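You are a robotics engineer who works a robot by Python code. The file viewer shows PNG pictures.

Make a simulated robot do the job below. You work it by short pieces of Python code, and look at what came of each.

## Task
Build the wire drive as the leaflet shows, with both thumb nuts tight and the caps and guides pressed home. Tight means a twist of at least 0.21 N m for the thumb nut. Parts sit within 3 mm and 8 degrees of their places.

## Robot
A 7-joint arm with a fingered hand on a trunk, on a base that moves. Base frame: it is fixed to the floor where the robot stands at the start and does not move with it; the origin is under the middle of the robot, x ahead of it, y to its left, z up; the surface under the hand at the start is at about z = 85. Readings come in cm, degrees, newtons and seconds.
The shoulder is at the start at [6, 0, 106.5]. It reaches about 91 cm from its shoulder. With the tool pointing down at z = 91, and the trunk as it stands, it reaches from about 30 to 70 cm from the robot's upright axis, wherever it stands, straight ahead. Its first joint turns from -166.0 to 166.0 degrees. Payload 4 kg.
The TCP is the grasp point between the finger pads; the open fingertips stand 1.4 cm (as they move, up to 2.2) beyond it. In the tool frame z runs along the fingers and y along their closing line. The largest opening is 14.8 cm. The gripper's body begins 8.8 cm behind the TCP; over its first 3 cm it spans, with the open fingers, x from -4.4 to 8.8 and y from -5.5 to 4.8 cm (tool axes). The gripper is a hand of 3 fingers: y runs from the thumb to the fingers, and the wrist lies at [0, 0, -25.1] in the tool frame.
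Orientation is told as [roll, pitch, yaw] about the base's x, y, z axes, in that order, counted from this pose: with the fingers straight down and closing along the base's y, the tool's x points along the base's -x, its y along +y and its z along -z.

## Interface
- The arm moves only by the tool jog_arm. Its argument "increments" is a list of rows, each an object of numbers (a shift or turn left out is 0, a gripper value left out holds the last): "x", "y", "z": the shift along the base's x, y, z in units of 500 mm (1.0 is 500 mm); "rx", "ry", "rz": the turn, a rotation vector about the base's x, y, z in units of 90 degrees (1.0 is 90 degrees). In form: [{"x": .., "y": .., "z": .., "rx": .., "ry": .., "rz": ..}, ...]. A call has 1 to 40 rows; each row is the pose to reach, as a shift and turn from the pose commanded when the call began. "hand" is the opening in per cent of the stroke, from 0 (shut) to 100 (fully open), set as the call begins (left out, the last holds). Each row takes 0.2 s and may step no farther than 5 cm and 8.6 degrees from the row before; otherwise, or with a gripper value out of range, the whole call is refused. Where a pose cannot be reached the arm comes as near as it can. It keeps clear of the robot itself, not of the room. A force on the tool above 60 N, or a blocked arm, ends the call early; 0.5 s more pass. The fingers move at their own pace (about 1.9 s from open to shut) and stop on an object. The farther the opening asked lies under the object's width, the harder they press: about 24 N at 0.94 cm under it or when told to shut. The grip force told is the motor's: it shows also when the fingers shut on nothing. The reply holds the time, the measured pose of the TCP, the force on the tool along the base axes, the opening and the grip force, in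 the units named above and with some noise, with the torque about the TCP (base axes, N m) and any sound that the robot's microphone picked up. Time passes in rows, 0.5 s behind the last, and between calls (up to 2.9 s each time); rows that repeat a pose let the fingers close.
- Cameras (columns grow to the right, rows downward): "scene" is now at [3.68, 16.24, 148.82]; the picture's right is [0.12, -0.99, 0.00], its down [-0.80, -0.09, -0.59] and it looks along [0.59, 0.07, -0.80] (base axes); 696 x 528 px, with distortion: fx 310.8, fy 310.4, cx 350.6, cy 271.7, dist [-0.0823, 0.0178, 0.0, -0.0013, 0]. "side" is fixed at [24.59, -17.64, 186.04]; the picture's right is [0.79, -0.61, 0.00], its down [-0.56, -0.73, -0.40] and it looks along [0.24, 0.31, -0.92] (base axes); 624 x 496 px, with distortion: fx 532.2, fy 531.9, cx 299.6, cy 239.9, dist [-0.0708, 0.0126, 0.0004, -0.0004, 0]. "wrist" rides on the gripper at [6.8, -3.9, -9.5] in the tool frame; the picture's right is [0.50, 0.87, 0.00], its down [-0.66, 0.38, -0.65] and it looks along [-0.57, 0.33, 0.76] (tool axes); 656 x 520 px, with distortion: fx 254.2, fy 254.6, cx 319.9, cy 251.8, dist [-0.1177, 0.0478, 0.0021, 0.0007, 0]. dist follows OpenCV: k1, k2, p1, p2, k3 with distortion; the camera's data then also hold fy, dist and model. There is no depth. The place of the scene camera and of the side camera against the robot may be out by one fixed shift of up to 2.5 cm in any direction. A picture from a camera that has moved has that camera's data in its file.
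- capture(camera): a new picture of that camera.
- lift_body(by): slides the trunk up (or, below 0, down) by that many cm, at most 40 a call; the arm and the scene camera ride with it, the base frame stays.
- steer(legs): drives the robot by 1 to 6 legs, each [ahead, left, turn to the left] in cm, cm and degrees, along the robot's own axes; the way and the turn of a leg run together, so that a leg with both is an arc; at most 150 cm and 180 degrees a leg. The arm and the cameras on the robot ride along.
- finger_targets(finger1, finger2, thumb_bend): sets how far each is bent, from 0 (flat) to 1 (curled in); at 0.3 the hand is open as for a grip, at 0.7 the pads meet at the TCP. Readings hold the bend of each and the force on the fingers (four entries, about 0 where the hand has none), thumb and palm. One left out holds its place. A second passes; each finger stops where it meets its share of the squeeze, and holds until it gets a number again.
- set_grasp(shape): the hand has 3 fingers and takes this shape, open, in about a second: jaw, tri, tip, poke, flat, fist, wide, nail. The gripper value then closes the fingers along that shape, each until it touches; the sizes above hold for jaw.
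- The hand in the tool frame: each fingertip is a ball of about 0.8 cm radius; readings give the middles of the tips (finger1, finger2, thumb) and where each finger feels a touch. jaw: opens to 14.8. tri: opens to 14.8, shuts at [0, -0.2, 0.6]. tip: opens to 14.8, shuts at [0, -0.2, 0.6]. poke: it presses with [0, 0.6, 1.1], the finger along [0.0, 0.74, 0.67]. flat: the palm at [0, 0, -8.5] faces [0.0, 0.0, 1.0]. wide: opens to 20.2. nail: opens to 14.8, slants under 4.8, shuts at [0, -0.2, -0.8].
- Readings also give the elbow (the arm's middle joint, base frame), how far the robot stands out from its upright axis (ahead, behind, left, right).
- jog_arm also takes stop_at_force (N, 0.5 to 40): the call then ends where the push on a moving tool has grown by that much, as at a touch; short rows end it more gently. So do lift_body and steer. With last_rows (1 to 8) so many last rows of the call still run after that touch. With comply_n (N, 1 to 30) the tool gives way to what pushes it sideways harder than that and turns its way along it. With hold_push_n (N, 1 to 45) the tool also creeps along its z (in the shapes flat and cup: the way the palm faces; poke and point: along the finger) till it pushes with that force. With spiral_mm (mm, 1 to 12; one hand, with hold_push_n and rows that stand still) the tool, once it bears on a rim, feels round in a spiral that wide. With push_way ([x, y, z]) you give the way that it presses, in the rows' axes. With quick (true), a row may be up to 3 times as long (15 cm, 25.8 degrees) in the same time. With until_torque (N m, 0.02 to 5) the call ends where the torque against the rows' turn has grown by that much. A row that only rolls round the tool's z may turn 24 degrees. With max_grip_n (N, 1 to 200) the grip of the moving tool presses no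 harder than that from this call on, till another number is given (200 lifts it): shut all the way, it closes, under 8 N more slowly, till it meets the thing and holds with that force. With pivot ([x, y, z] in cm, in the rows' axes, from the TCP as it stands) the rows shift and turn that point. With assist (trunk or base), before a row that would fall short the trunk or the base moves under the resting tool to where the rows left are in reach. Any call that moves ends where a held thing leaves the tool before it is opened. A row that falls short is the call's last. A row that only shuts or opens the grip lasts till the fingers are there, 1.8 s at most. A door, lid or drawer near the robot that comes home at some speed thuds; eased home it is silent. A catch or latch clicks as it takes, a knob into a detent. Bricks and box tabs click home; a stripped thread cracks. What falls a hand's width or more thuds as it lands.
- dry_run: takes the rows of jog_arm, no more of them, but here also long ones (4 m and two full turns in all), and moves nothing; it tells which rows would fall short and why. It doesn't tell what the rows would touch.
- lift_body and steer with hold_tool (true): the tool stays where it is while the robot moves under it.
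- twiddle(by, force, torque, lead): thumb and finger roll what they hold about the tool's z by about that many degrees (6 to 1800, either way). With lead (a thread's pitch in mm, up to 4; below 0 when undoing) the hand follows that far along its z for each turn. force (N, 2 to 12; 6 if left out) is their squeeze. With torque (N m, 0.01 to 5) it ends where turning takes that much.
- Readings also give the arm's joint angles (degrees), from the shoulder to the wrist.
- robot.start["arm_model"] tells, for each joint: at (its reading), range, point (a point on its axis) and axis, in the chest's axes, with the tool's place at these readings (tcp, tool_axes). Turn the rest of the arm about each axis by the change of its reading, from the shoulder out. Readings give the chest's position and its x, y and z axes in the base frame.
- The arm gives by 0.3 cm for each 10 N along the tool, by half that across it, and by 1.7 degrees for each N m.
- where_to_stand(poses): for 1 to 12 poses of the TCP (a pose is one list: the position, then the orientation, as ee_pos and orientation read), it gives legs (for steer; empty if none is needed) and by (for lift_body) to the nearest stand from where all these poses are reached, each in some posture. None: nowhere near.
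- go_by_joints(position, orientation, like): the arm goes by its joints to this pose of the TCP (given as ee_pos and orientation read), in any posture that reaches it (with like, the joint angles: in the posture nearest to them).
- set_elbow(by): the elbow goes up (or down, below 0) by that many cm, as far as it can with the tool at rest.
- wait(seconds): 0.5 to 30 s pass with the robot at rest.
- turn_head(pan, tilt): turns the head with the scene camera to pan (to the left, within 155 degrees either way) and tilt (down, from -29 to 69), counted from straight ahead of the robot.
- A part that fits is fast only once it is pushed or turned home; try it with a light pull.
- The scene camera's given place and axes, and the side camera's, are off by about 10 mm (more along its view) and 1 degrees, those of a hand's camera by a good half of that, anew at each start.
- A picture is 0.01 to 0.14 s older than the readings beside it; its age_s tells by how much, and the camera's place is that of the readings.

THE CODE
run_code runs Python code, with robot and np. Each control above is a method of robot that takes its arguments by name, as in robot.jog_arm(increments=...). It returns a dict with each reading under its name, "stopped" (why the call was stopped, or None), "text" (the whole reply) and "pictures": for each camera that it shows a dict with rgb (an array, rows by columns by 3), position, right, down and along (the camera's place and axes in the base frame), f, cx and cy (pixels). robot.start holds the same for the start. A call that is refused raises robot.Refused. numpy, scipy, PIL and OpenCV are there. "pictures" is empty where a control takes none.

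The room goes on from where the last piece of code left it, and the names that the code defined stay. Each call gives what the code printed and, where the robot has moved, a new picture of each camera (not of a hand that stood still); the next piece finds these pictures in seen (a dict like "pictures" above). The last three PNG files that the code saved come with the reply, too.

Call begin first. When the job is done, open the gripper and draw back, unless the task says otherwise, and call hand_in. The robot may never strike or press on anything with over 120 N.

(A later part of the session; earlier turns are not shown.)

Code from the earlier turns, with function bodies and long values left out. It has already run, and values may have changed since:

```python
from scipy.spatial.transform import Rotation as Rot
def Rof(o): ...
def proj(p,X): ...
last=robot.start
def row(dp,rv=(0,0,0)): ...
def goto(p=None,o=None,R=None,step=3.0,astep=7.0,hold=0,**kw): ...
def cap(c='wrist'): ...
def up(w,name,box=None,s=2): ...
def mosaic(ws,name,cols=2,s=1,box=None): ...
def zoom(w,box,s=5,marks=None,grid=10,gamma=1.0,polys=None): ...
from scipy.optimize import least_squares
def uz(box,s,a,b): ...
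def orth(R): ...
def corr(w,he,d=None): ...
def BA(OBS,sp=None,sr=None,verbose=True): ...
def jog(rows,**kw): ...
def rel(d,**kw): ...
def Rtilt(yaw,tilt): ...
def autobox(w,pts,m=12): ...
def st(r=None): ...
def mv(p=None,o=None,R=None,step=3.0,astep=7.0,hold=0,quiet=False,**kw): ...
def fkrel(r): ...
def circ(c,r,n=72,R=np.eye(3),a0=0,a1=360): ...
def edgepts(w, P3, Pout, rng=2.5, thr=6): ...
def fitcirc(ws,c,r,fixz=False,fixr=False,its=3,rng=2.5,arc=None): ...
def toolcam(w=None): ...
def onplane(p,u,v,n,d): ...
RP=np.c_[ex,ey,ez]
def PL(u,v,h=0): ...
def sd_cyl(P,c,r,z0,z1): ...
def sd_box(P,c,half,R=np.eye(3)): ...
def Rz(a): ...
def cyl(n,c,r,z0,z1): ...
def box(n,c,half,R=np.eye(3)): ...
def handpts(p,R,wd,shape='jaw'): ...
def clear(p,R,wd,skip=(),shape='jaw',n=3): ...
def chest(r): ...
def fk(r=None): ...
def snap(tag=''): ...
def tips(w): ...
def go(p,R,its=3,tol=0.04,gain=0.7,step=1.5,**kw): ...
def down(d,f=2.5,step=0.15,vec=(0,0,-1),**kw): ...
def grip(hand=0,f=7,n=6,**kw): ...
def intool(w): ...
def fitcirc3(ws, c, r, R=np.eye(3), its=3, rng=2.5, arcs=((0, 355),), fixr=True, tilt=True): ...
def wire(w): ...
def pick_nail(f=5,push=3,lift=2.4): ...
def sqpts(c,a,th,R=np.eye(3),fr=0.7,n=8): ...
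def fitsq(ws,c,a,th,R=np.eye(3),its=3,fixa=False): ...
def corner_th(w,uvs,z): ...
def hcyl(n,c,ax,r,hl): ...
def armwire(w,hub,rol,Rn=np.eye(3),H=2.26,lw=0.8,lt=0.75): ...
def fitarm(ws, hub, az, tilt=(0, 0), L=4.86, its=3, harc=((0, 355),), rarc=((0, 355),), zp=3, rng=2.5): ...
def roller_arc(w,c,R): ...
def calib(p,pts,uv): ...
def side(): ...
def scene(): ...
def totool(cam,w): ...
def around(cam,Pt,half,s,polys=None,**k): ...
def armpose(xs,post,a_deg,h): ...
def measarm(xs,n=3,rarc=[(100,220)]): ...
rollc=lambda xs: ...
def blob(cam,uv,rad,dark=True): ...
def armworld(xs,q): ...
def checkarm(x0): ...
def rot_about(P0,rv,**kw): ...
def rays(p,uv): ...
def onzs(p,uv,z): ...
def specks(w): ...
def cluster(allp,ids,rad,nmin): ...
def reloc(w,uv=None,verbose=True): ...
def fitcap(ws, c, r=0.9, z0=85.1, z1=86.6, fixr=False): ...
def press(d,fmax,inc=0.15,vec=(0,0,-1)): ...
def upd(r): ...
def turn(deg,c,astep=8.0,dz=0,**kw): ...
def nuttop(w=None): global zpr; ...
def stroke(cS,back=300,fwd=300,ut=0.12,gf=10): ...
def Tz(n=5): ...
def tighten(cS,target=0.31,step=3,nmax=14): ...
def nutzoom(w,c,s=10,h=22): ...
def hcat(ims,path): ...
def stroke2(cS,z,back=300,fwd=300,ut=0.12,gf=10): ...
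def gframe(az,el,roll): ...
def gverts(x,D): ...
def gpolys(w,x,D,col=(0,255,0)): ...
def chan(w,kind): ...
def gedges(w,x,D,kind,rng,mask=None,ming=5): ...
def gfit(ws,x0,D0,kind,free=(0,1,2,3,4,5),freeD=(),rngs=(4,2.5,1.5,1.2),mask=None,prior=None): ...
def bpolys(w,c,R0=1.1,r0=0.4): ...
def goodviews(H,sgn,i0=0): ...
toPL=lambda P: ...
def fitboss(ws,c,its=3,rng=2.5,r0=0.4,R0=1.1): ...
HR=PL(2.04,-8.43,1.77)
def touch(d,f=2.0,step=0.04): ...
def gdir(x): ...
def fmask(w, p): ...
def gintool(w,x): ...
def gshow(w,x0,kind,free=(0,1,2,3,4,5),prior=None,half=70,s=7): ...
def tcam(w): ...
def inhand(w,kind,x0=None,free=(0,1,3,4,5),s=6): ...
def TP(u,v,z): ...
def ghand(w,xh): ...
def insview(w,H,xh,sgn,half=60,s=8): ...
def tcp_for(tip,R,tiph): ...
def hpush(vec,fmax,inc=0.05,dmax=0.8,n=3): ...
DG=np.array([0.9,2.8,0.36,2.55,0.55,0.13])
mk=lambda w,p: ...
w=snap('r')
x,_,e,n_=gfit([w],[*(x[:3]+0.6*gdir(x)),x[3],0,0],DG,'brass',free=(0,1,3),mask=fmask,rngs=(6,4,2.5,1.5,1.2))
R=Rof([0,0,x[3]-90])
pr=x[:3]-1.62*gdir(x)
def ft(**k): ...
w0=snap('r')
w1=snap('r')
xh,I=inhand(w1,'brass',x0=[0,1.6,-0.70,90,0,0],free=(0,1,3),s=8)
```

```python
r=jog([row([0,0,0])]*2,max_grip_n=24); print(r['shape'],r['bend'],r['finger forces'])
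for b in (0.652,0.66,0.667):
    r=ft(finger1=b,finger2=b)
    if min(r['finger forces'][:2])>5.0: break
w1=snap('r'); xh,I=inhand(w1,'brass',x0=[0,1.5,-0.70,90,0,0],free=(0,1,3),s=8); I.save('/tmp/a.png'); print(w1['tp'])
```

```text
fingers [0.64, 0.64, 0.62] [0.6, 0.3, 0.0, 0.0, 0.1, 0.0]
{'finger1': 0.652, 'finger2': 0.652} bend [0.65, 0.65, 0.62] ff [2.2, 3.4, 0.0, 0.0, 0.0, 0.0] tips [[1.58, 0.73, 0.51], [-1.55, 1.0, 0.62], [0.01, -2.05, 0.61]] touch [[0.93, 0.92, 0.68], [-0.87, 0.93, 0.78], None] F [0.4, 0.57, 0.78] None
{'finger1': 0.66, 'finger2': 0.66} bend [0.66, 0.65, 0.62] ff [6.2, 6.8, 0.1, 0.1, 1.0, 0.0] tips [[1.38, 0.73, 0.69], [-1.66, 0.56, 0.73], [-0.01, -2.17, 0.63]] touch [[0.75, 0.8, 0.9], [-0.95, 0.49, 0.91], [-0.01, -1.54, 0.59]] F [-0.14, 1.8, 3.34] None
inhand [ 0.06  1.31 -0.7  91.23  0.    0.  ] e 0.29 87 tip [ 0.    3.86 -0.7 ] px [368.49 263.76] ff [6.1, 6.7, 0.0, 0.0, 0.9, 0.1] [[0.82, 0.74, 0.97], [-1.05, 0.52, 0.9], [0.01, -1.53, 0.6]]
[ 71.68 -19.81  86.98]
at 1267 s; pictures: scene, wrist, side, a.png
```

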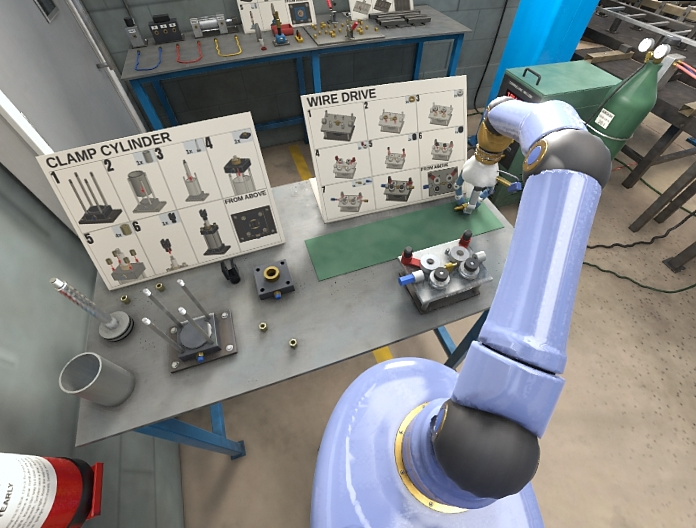

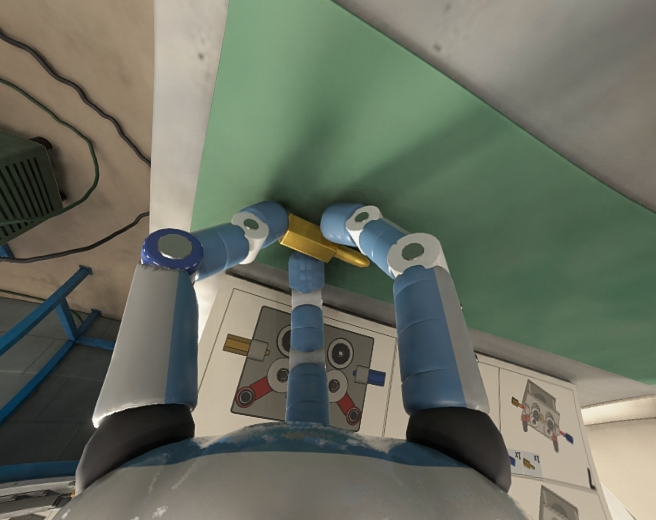

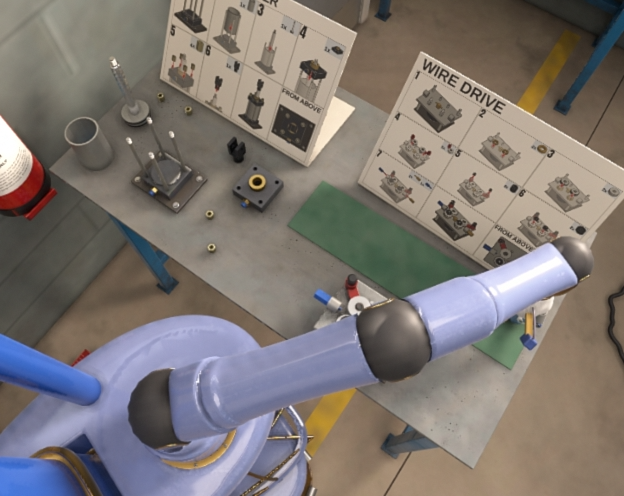

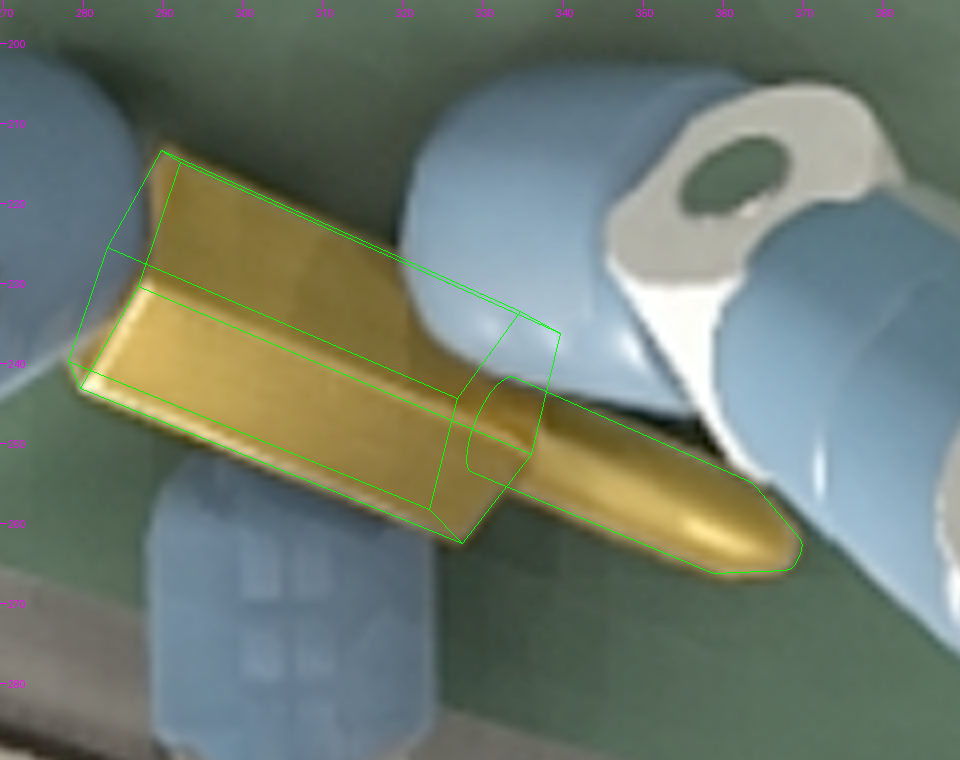

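```python
X0=[0.0,1.35,-0.8,90,0,0]
ims=[inhand(w1,'brass',x0=X0,s=3.6)[1]]
rel([0,0,0.75],step=0.1,quiet=True)
w2=snap('r'); ims.append(inhand(w2,'brass',x0=X0,s=3.6)[1])
upd(robot.wait(seconds=6)); w3=snap('r'); ims.append(inhand(w3,'brass',x0=X0,s=3.6)[1])
hcat(ims,'/tmp/a.png'); print(w1['tp'],w2['tp'],last['mean force'],last['fingertips'],last['shape'])
```

```text
inhand [ 0.12  1.4  -0.8  94.19  3.73  5.35] e 0.2 91 tip [-0.06  3.94 -0.63] px [370.38 264.32] ff [6.1, 6.7, 0.0, 0.0, 0.9, 0.1] [[0.82, 0.74, 0.97], [-1.05, 0.52, 0.9], [0.01, -1.53, 0.6]]
inhand [ 0.08  1.34 -0.8  95.92  7.25  1.96] e 0.28 55 tip [-0.18  3.85 -0.48] px [370.84 264.38] ff [4.2, 4.4, 0.0, 0.0, 0.8, 0.1] [[0.68, 0.65, 0.78], [-1.06, 0.39, 1.0], [-0.08, -1.5, 0.51]]
inhand [ 0.07  1.32 -0.8  94.98  5.89  1.3 ] e 0.22 51 tip [-0.15  3.85 -0.54] px [370.24 263.96] ff [4.2, 4.5, 0.0, 0.0, 0.8, 0.0] [[0.76, 0.69, 0.8], [-1.04, 0.36, 0.87], [-0.05, -1.53, 0.66]]
[ 71.68 -19.81  86.98] [ 71.68 -19.85  87.47] [-0.12, -0.06, -0.32] [[1.2, 0.78, 0.68], [-1.61, 0.34, 0.68], [-0.01, -2.17, 0.63]] fingers
at 1276 s; pictures: scene, wrist, side, a.png
```

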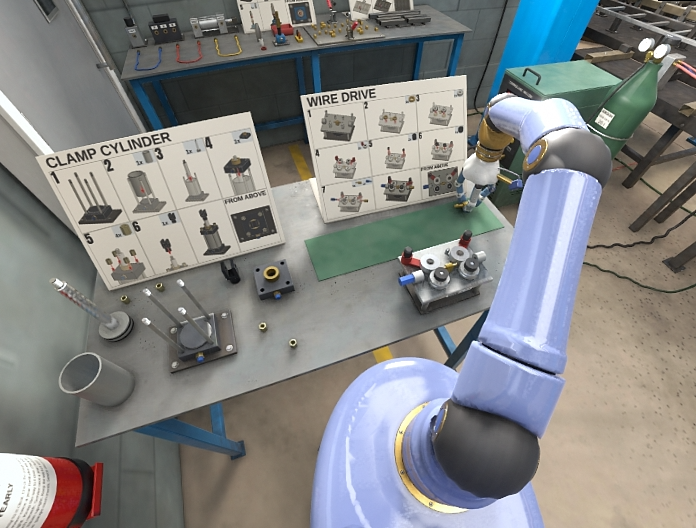

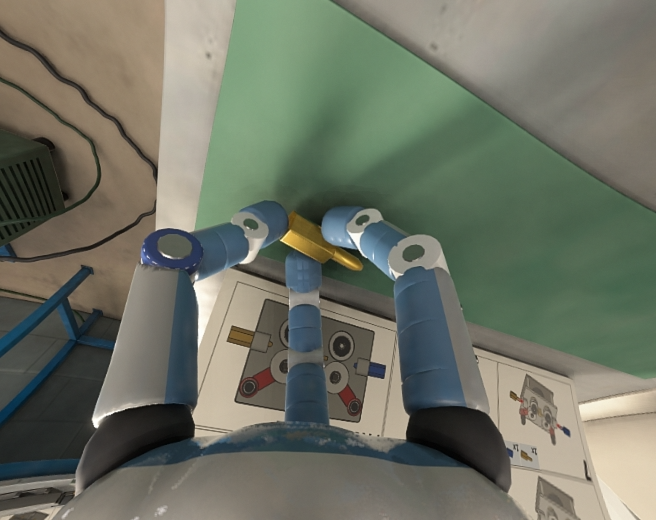

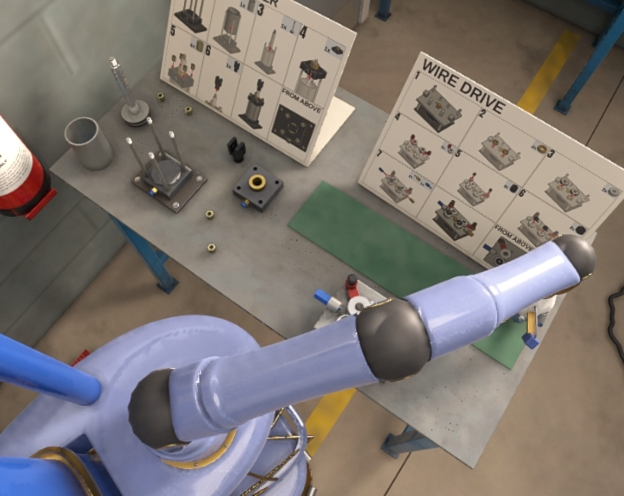

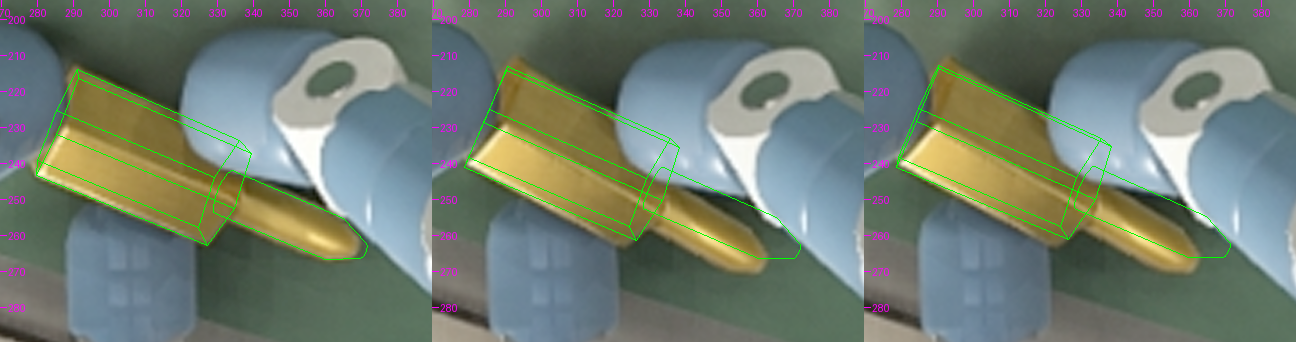

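```python
def fmask(w,p):
    key='_fm'
    if key not in w:
        Pn=[];rad=[]
        for k,t in enumerate(w['r']['fingertips']):
            r_=np.hypot(t[0],t[1]); a=np.arctan2(t[1],t[0]); a0=np.radians([30,150,270][k])
            if k==1: continue   # far finger lies behind the guide
            ch=np.array([[t[0],t[1],t[2],.85],[(r_+1.75)*np.cos(a0),(r_+1.75)*np.sin(a0),-1.1,.95],[4.9*np.cos(a0),4.9*np.sin(a0),-4,1.1],[4*np.cos(a0),4*np.sin(a0),-9.5,1.3]])
            s=np.linspace(0,3,31); C=np.c_[[np.interp(s,range(4),ch[:,j]) for j in range(4)]].T
            Pn.append(C[:,:3]@w['tR'].T+w['tp']); rad.append(C[:,3])
        Pn=np.vstack(Pn); rad=np.concatenate(rad)
        w[key]=(proj(w,Pn),254*rad/((Pn-w['position'])@w['along']))
    q,rr=w[key]; return bool((np.linalg.norm(q-p,axis=1)<rr+1.0).any())
def inhand6(w,kind,x0,s=7,prior=(0,0,3,0.02,0.02,0.02)):
    q=tcam(w); x,_,e,n_=gfit([q],x0,DG,kind,mask=fmask,rngs=(5,3,2,1.5,1.2),prior=prior)
    tip=x[:3]+DG[3]*gdir(x)
    print('inhand',x,'e',round(e,2),n_,'tip',tip,'px',proj(q,tip),'ff',w['r']['finger forces'],w['r'].get('touch'))
    return x,zoom(q,(270,195,390,290),s,polys=gpolys(q,x,DG),gamma=0.7)
# hand frame has x mirrored against the tool frame
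xa,Ia=inhand6(w1,'brass',[0.05,1.35,-0.8,90,0,0],s=5.5)
xb_,Ib=inhand6(w3,'brass',[0.25,1.3,-0.8,81,0,0],s=5.5)
hcat([Ia,Ib],'/tmp/a.png')
```

```text
inhand [-0.2   1.13 -0.34 91.87  0.59 -1.79] e 0.2 130 tip [-0.28  3.67 -0.31] px [369.9  264.11] ff [6.1, 6.7, 0.0, 0.0, 0.9, 0.1] [[0.82, 0.74, 0.97], [-1.05, 0.52, 0.9], [0.01, -1.53, 0.6]]
inhand [ 0.31  1.26 -0.83 83.35 -1.37  3.97] e 0.18 126 tip [ 0.61  3.79 -0.89] px [361.08 267.6 ] ff [4.2, 4.5, 0.0, 0.0, 0.8, 0.0] [[0.76, 0.69, 0.8], [-1.04, 0.36, 0.87], [-0.05, -1.53, 0.66]]
at 1276 s; pictures: a.png
```

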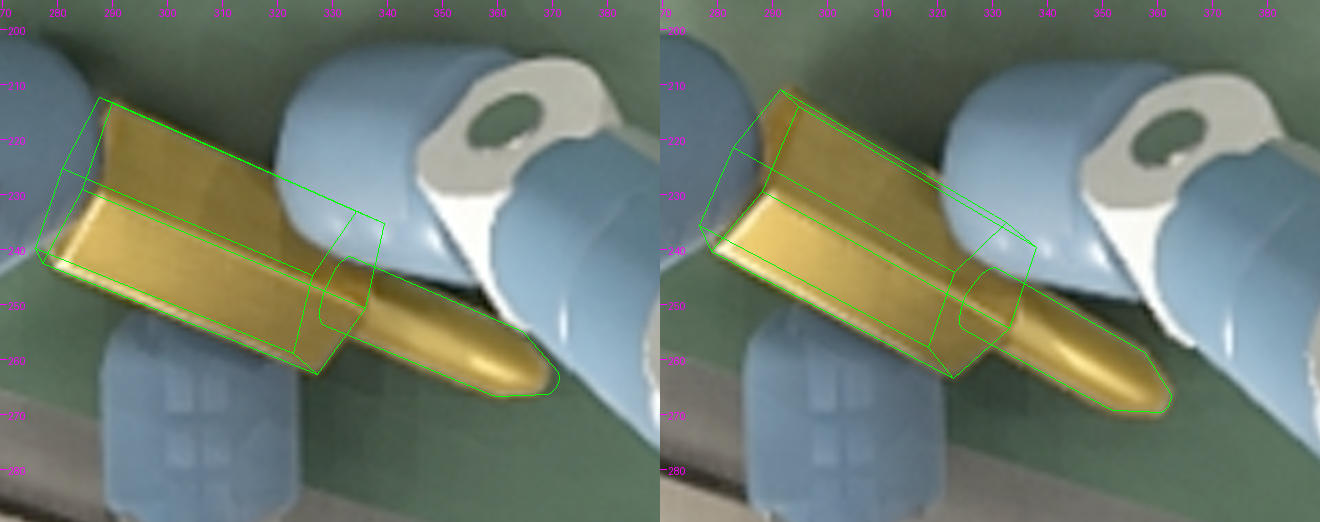

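```python
for s,nm in ((1,'L'),(-1,'R')):
    cyl('cap'+nm,PL(7.27,7.2*s,0)[:2],0.92,91.1,95.3); cyl('hub'+nm,PL(7.27,7.2*s,0)[:2],1.2,91.1,93.7)
xh=xb_.copy(); tiph=xh[:3]+2.55*gdir(xh)
RR=Rof([0,0,106.65-xh[3]])
tg=tcp_for(TP(2.04,-9.05,92.85),RR,tiph); print(tg,toPL(tg))
for d in (0.6,1.6,2.1,2.6,3.15): print(round(d-0.62,2),clear(tg+RP[:,1]*d,RR,1.9),clear(tg+RP[:,1]*d,RR,2.9,n=1))
pa=TP(1.6,-15.5,87.9); print(pa,clear(pa,RR,1.9))
rel([0,0,0.4],step=0.2,quiet=True)
mid=np.array([62,-22,87.9])
mv(mid,R=Rof([0,0,17]),step=0.8,quiet=True,stop_at_force=3); assert not last['stopped']
w=snap('r'); x,Ia=inhand6(w,'brass',xh,s=5.5,prior=(0,0,10,0.02,0.02,0.02))
if abs(x[4]-xh[4])<6:
    mv(pa,R=RR,step=0.8,stop_at_force=3)
    w=snap('r'); x,Ib=inhand6(w,'brass',x,s=5.5,prior=(0,0,10,0.02,0.02,0.02))
    hcat([Ia,Ib],'/tmp/a.png')
```

```text
[ 50.88 -19.59  93.74] [  1.87 -12.89   2.62]
-0.02 [(1.53, 'capR'), (1.67, 'bossR'), (2.02, 'hubR')] [(1.27, 'capR')]
0.98 [(0.82, 'bossR'), (0.9, 'capR'), (1.41, 'hubR')] [(0.61, 'capR')]
1.48 [(0.39, 'bossR'), (0.66, 'capR'), (1.17, 'hubR')] [(0.35, 'bossR')]
1.98 [(-0.03, 'bossR'), (0.48, 'capR'), (0.99, 'hubR')] [(-0.04, 'bossR')]
2.53 [(-0.49, 'bossR'), (0.4, 'capR'), (0.87, 'hubR')] [(-0.24, 'bossR')]
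[ 51.37 -22.17  87.9 ] [(2.56, 'ped'), (3.32, 'plate'), (3.35, 'hubR')]
inhand [ 0.31  1.24 -0.83 83.6  -0.66  4.26] e 0.19 126 tip [ 0.59  3.78 -0.86] px [361.15 267.59] ff [4.1, 4.3, 0.1, 0.0, 0.8, 0.0] [[0.7, 0.71, 0.9], [-1.07, 0.35, 0.8], [-0.17, -1.5, 0.6]]
t 1286.7 pos [51.15, -22.24, 87.55] ori [-0.5, -0.1, 22.4] F [0.5, -0.2, -0.7] T [-0.01, -0.01, -0.01] w 1.76 gf 4.4 q7 -129.4 elb 133.32 stop None ['touch: [[0.66, 0.74, 0.86], [-1.11, 0.36, 0.93], [-0.09, -1.5, 0.65]]']
inhand [ 0.45  1.33 -1.07 81.98 -2.57  6.56] e 0.19 121 tip [ 0.81  3.85 -1.19] px [359.33 266.53] ff [3.9, 4.3, 0.0, 0.0, 0.9, 0.0] [[0.71, 0.7, 0.91], [-1.11, 0.44, 0.89], [-0.06, -1.55, 0.61]]
at 1287 s; pictures: scene, wrist, side, a.png
```

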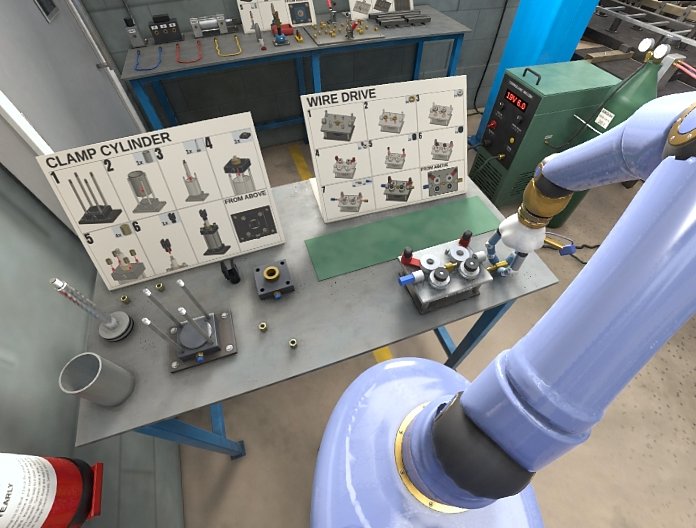

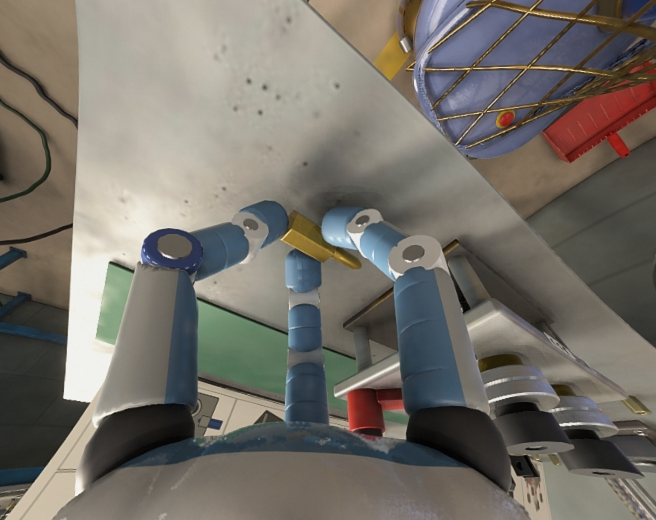

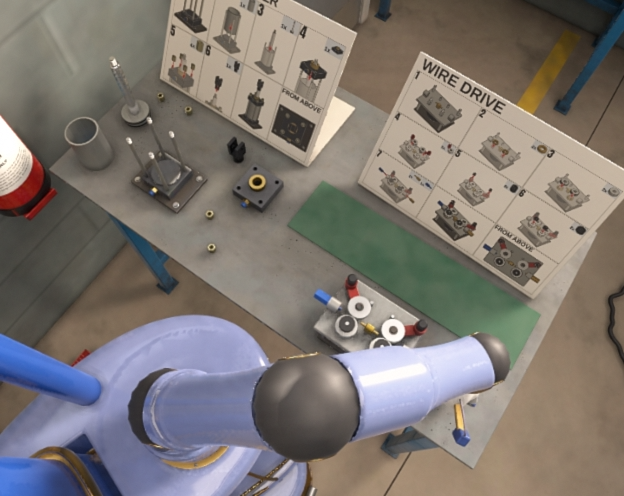

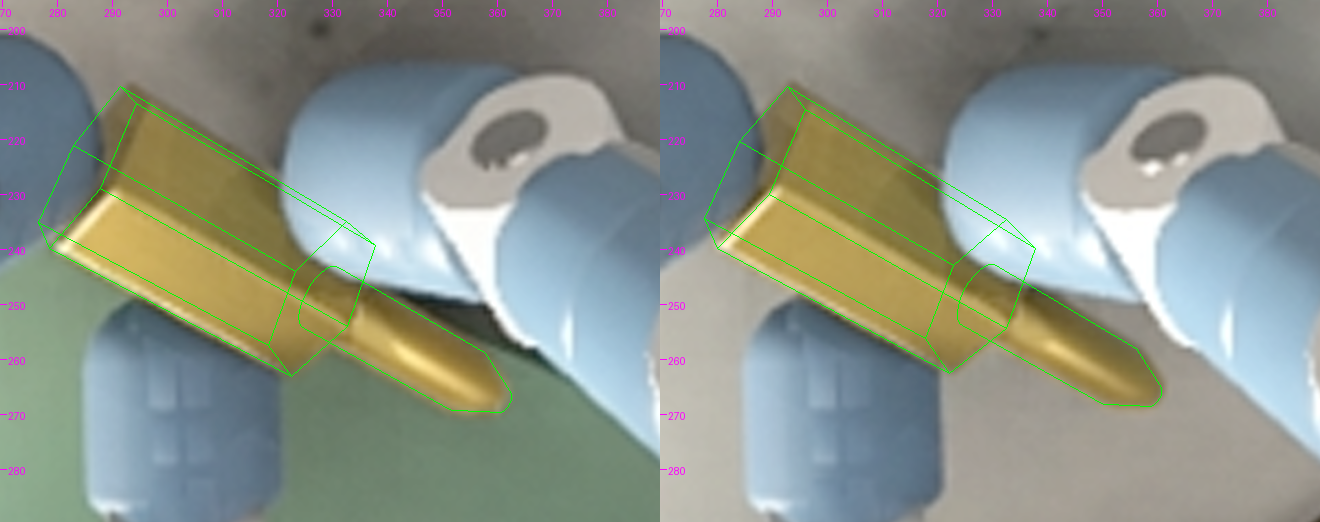

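```python
P6=(0,0,200,0.02,0.02,0.02)
x0=xh.copy(); x0[2]=-0.86
xh,_=inhand6(w,'brass',x0,prior=P6); tiph=xh[:3]+2.55*gdir(xh)
RR=Rof([0,0,106.65-xh[3]])
tg=tcp_for(TP(2.04,-9.15,92.85),RR,tiph); print(tg,toPL(tg))
mv(TP(1.8,-15,tg[2]),R=RR,step=0.6,quiet=True)
go(tg,RR,its=3,step=0.3,gain=0.6)
w=snap('r'); x0=xh.copy(); xh,I=inhand6(w,'brass',x0,prior=P6)
sc=scene(); sd=side(); xg=ghand(w,xh); print(xg)
hcat([insview(w,HR,xh,-1,half=45,s=10)],'/tmp/a.png')
hcat([around(c,HR-RP[:,1],22,14,polys=gpolys(c,xg,DG)[-1:]+[(p,(255,255,0)) for p in bpolys(c,HR,1.09,.42)]) for c in (sc,sd)],'/tmp/c.png')
```

```text
inhand [ 0.3   1.21 -0.86 81.35 -3.49  3.48] e 0.2 121 tip [ 0.68  3.73 -1.02] px [359.27 266.46] ff [3.9, 4.3, 0.0, 0.0, 0.9, 0.0] [[0.71, 0.7, 0.91], [-1.11, 0.44, 0.89], [-0.06, -1.55, 0.61]]
[ 50.95 -19.62  93.87] [  1.93 -12.94   2.75]
go: 3 at [ 50.94 -19.63  93.83] err [-0.01 -0.01 -0.04] ori [-0.13 -0.38 25.49] F [-0.06, 0.26, -0.35] w 1.76 q7 -133.3 None
inhand [ 0.28  1.23 -0.86 81.38 -3.37  3.68] e 0.2 124 tip [ 0.66  3.74 -1.01] px [359.65 266.44] ff [3.8, 4.2, 0.1, 0.0, 0.9, 0.0] [[0.69, 0.7, 0.9], [-1.02, 0.4, 0.94], [-0.13, -1.5, 0.57]]
[ 50.67 -18.4   92.97 106.85  -3.45   3.28]
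tip in plate [ 2.01 -9.14  1.69] shoulder [  2.02 -11.69   1.85] hole [ 2.04 -8.43  1.77]
at 1296 s; pictures: scene, wrist, side, a.png, c.png
```

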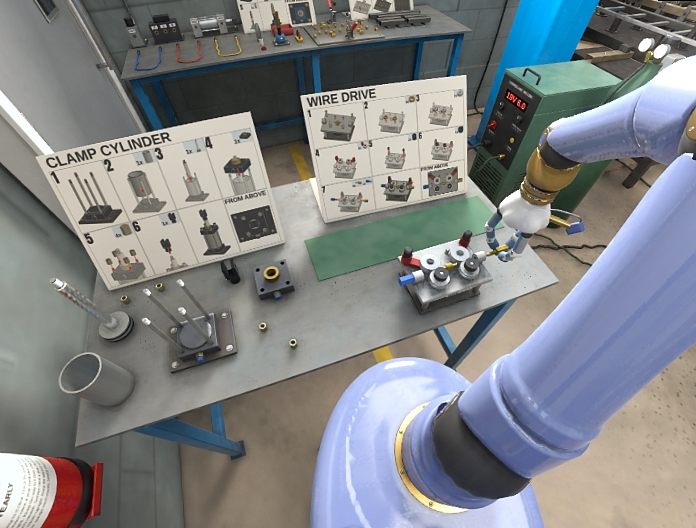

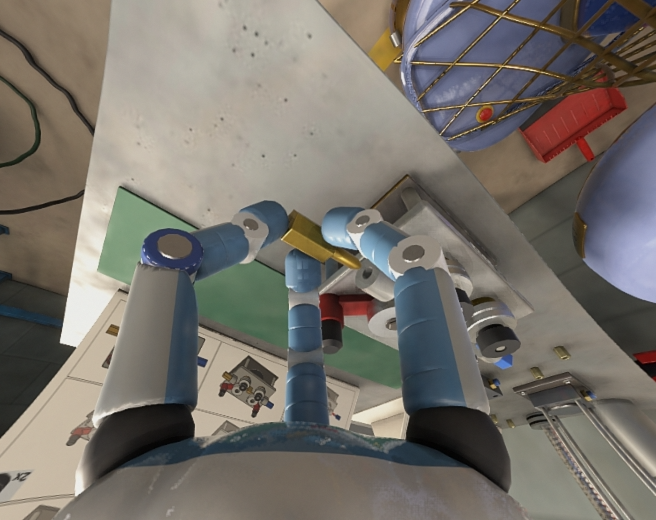

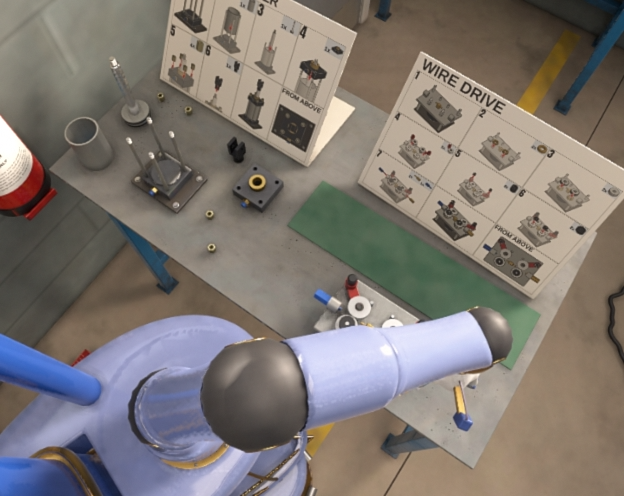

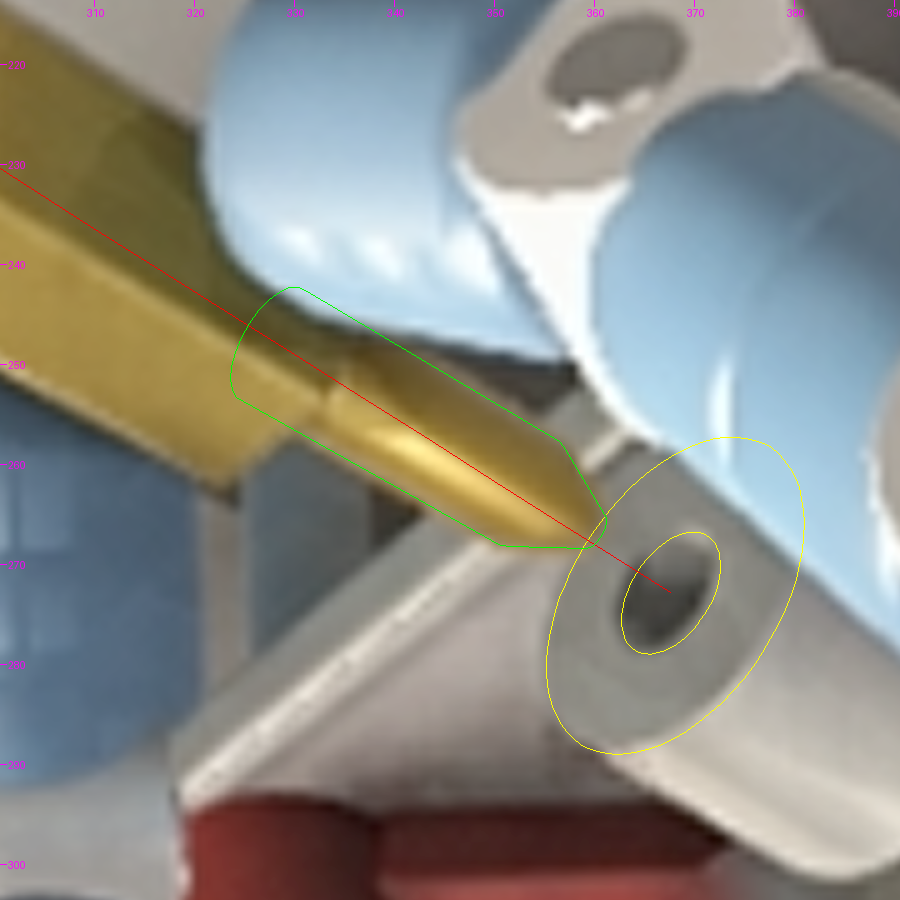

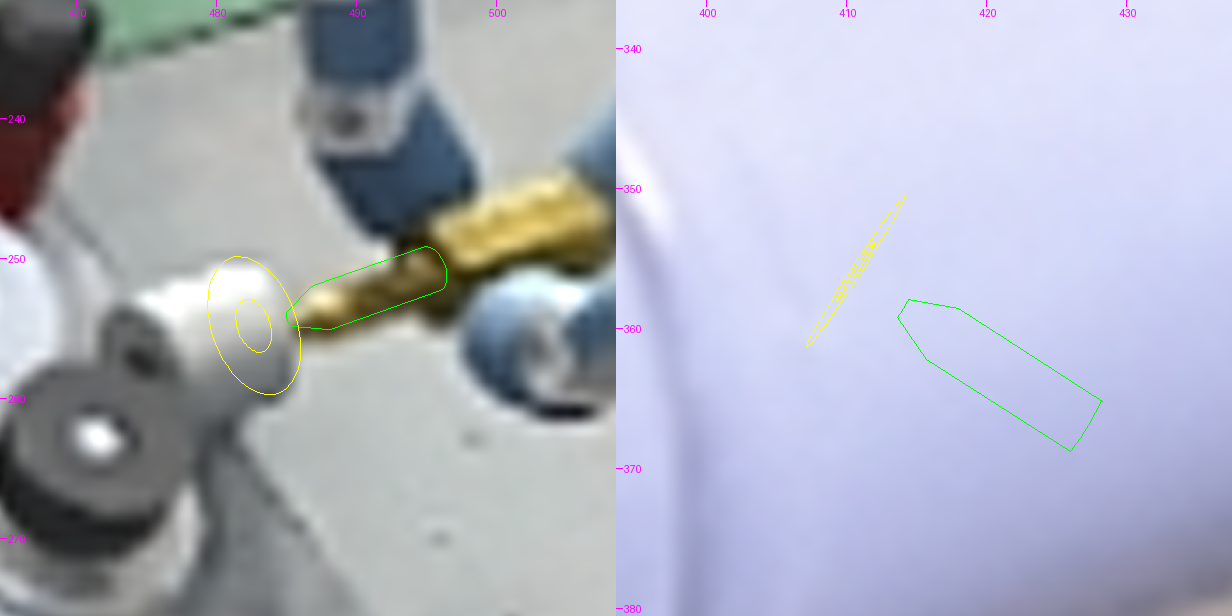

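```python
tiph=xh[:3]+2.55*gdir(xh)
RRp=Rot.from_rotvec(RP[:,0]*3.0,degrees=True).as_matrix()@RR
tg=tcp_for(TP(2.04,-8.95,92.86),RRp,tiph)
go(tg,RRp,its=3,step=0.2,gain=0.6)
w=snap('r'); xh2,I=inhand6(w,'brass',xh,prior=P6); I1=insview(w,HR,xh2,-1,half=36,s=9)
r=down(1.9,f=2.2,step=0.06,vec=RP[:,1])
w=snap('r'); print(toPL(w['tp']),last['mean force'],last['finger forces'],last.get('touch'))
I2=insview(w,HR,xh2,-1,half=36,s=9)
hcat([I1,I2],'/tmp/a.png'); sc=scene()
hcat([around(sc,HR-RP[:,1],25,14)],'/tmp/c.png')
```

```text
go: 3 at [ 51.01 -19.54  93.74] err [ 0.08 -0.05  0.07] ori [ 2.99 -0.68 25.2 ] F [-0.2, -0.12, -0.6] w 1.76 q7 -135.2 None
inhand [ 0.28  1.23 -0.86 81.44 -3.26  3.69] e 0.2 125 tip [ 0.66  3.74 -1.  ] px [359.74 266.43] ff [3.8, 4.2, 0.1, 0.0, 0.8, 0.0] [[0.73, 0.71, 0.89], [-0.95, 0.4, 0.91], [-0.09, -1.44, 0.59]]
tip in plate [ 2.1  -9.03  1.82] shoulder [  2.1  -11.57   1.83] hole [ 2.04 -8.43  1.77]
down: stopped in row 28: the force on the tool changed by as much as was asked; the commanded pose now lies on the row's line, as far along as the tool got | at [ 50.54 -18.09  93.69] ori [ 2.97 -0.69 25.07] F [0.91, -0.55, 0.5] T [0.03, 0.01, -0.02] ff [0.0, 1.4, 0.0, 0.1, 0.5, 0.0] w 1.65
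t 1307.0 pos [50.49, -17.91, 93.79] ori [2.9, -0.7, 25.1] F [1.7, 0.2, 0.3] T [0.0, 0.0, -0.04] w 1.69 gf 0.9 q7 -134.0 elb 136.07 stop stopped in row 28: the force on the tool changed by as much as was asked; the commanded pose now lies on the row's line, as far along as the tool got ['touch: [-, [-0.84, 1.03, 1.01], [-0.02, -1.44, 0.95]]', "stopped in row 28: the force on the tool changed by as much as was asked; the commanded pose now lies on the row's line, as far along as the tool got"]
[  1.93 -11.29   2.53] [0.41, 0.03, 1.02] [0.1, 1.6, 0.1, 0.1, 0.7, 0.0] [None, [-0.94, 1.17, 0.92], [-0.12, -1.52, 0.86]]
tip in plate [ 2.03 -7.44  1.73] shoulder [ 2.03 -9.99  1.74] hole [ 2.04 -8.43  1.77]
at 1308 s; pictures: scene, wrist, side, a.png, c.png
```

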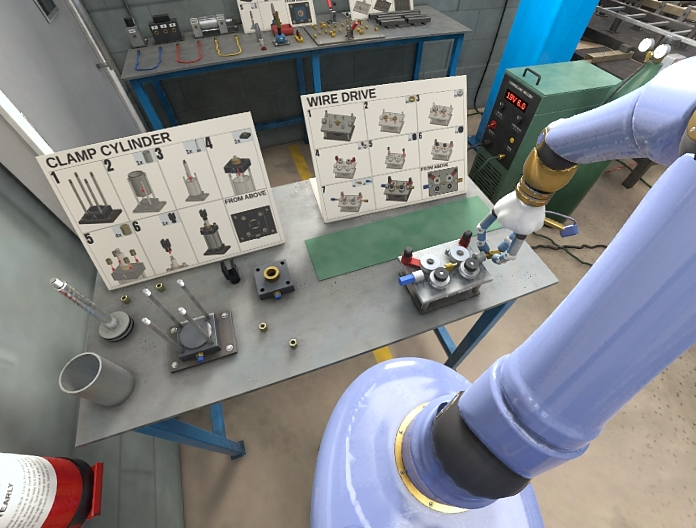

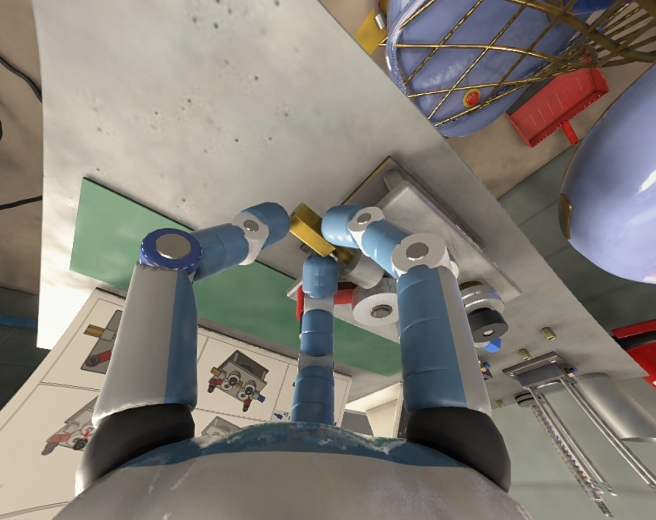

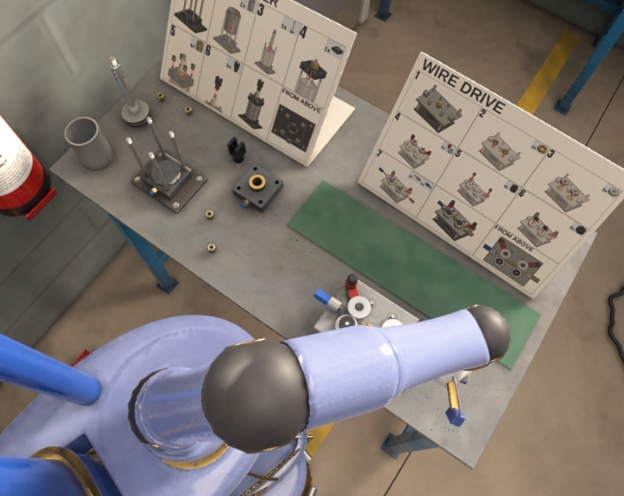

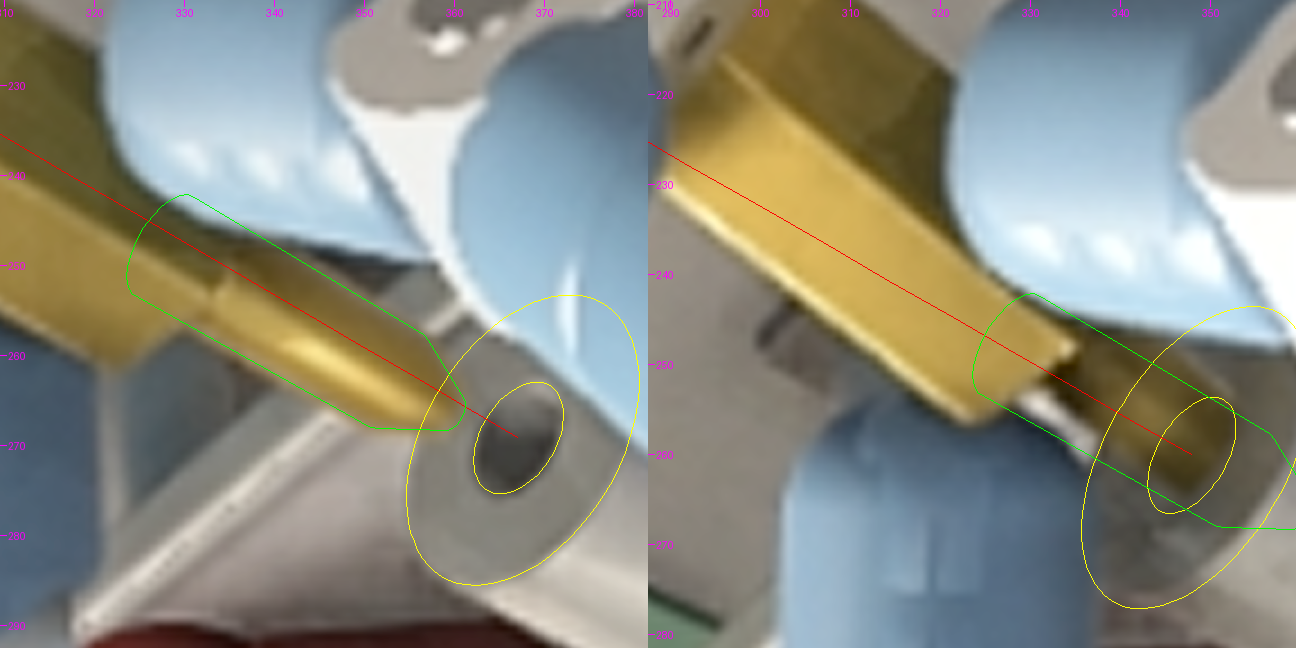

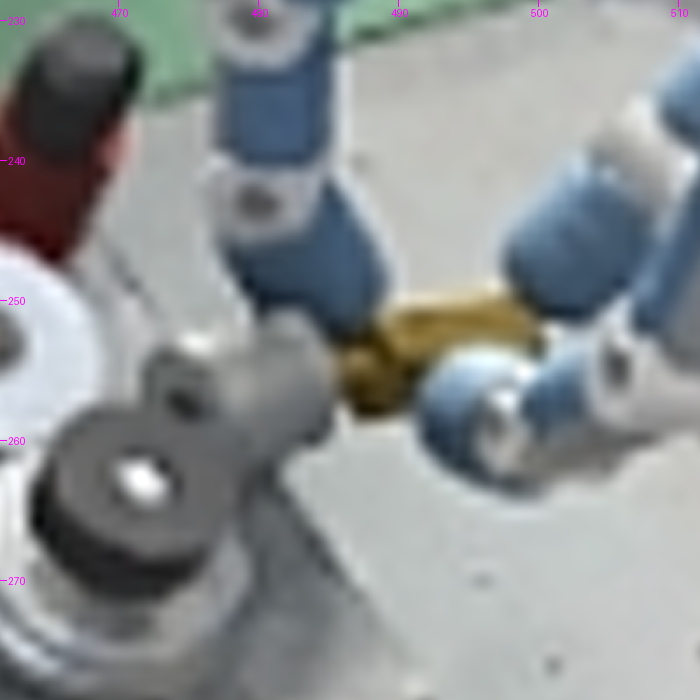

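```python
ws_=w; w.pop('_fm',None)
print(w['r']['fingertips'],w['r']['bend'])
F=lambda t:toPL(w['tp']+w['tR']@np.array(t))
print('tips',[F(t) for t in w['r']['fingertips']]); print('touch',[F(t) for t in w['r']['touch'] if t])
def gpose(depth,az,el,roll,H=None,dz=0):
    H=HR if H is None else H
    d=gframe(az,el,roll)[:,0]; return np.array([*(H+[0,0,dz]-d*(2.55-depth)),az,el,roll])
# back-face corners and shoulder corners by eye
ims=[]
for dep,az,el in ((1.0,106.65,14),(1.0,100,12)):
    x=gpose(dep,az,el,0); ims.append(zoom(w,(275,190,375,290),6.6,polys=gpolys(w,x,DG),gamma=0.7))
hcat(ims,'/tmp/a.png'); zoom(w,(275,190,375,290),9,gamma=0.7).save('/tmp/b.png')
```

```text
[[1.3, 0.8, 0.58], [-1.53, 1.31, 0.59], [-0.04, -2.08, 0.56]] [0.66, 0.64, 0.62]
tips [array([  0.53, -10.66,   1.98]), array([ 3.25, -9.74,  2.03]), array([  2.28, -13.31,   1.86])]
touch [array([ 2.69, -9.95,  1.69]), array([  2.28, -12.73,   1.6 ])]
at 1308 s; pictures: a.png, b.png
```

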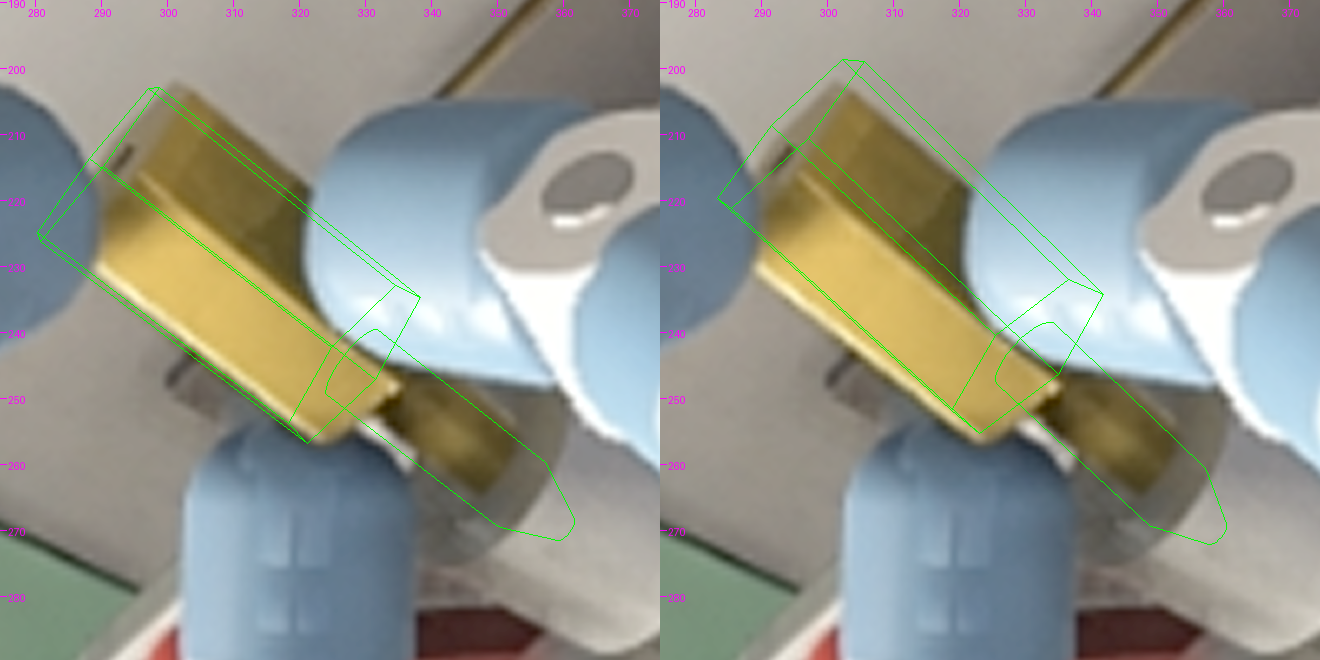

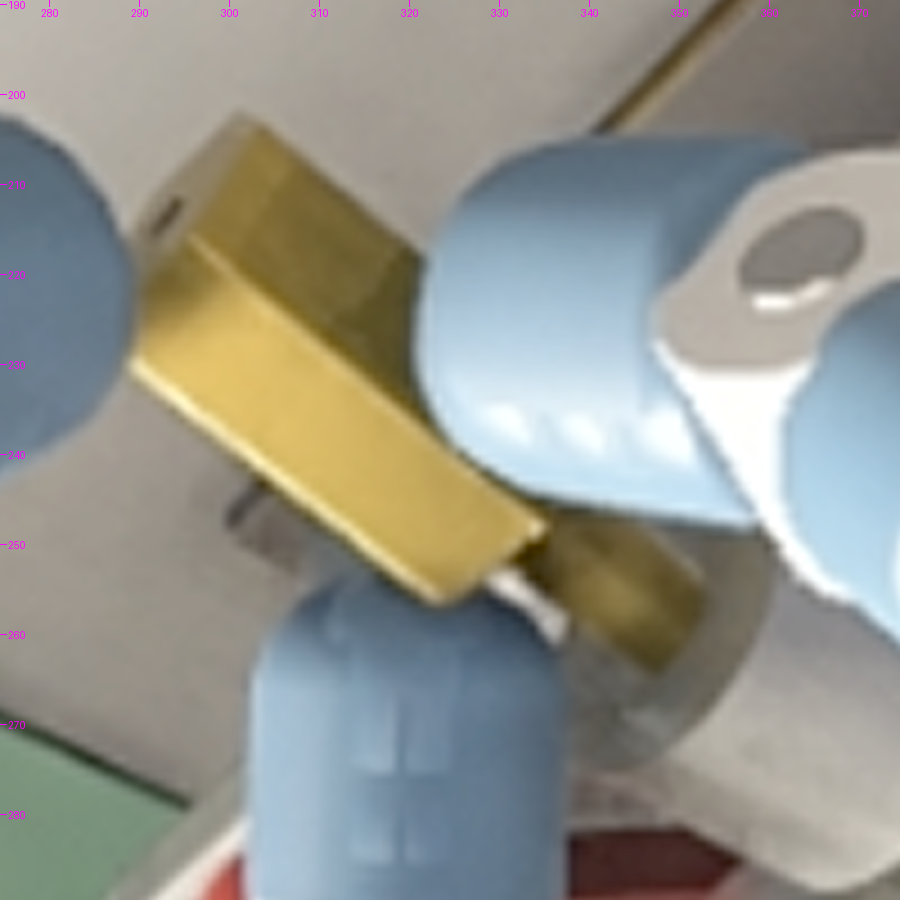

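```python
def corners(x,D):
    H,S=gverts(x,D); return H
def solve(w,obs,H=HR,D=DG,x0=(1.1,106,12,0,0,0),Lh=2.8):
    def mk(y):
        x=gpose(y[0],y[1],y[2],y[3],H=H+RP[:,0]*y[4],dz=y[5]); return x
    def res(y):
        x=mk(y); Hh=corners(x,D); Pn=np.vstack([Hh,Hh[6:].mean(0)])
        return np.r_[np.concatenate([proj(w,Pn[i])-np.array(p) for i,p in obs]),y[4]*8,(y[5]+0.03)*8]
    s=least_squares(res,x0); return s.x,mk(s.x),s.fun
x=gpose(1.0,106.65,14,0); print(proj(w,corners(x,DG)))
DG2=DG.copy(); DG2[0]=0.89
obs=[(8,(289.0,230.2)),(7,(295.5,216)),(6,(302.5,203.3)),(2,(323,256.7)),(1,(335,248)),(12,(293.3,213.3))]
y,xg,f=solve(w,obs,D=DG2); print(y,f); print('shoulder',toPL(xg[:3]),'back',toPL(xg[:3]-2.8*gdir(xg)),'tip',toPL(xg[:3]+2.55*gdir(xg)))
sc=scene()
hcat([zoom(w,(275,190,375,290),6.6,polys=gpolys(w,xg,DG2),gamma=0.7),around(sc,HR-RP[:,1]*2,22,14,polys=gpolys(sc,xg,DG2))],'/tmp/a.png')
```

```text
[[338.27 234.64]
 [331.5  247.02]
 [321.1  256.75]
 [318.26 253.7 ]
 [324.81 242.2 ]
 [334.43 232.88]
 [298.67 202.87]
 [290.27 214.82]
 [280.77 226.11]
 [280.26 224.79]
 [288.16 213.6 ]
 [297.07 202.97]]
[  1.1  101.67   5.82  -0.3    0.02  -0.18] [-3.7  -2.69  0.99  0.73  1.13  0.39  1.49  0.51  0.95  0.2  -0.75  1.2   0.13 -1.21]
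shoulder [ 1.93 -9.87  1.44] back [  1.69 -12.64   1.16] tip [ 2.15 -7.34  1.7 ]
at 1308 s; pictures: a.png
```

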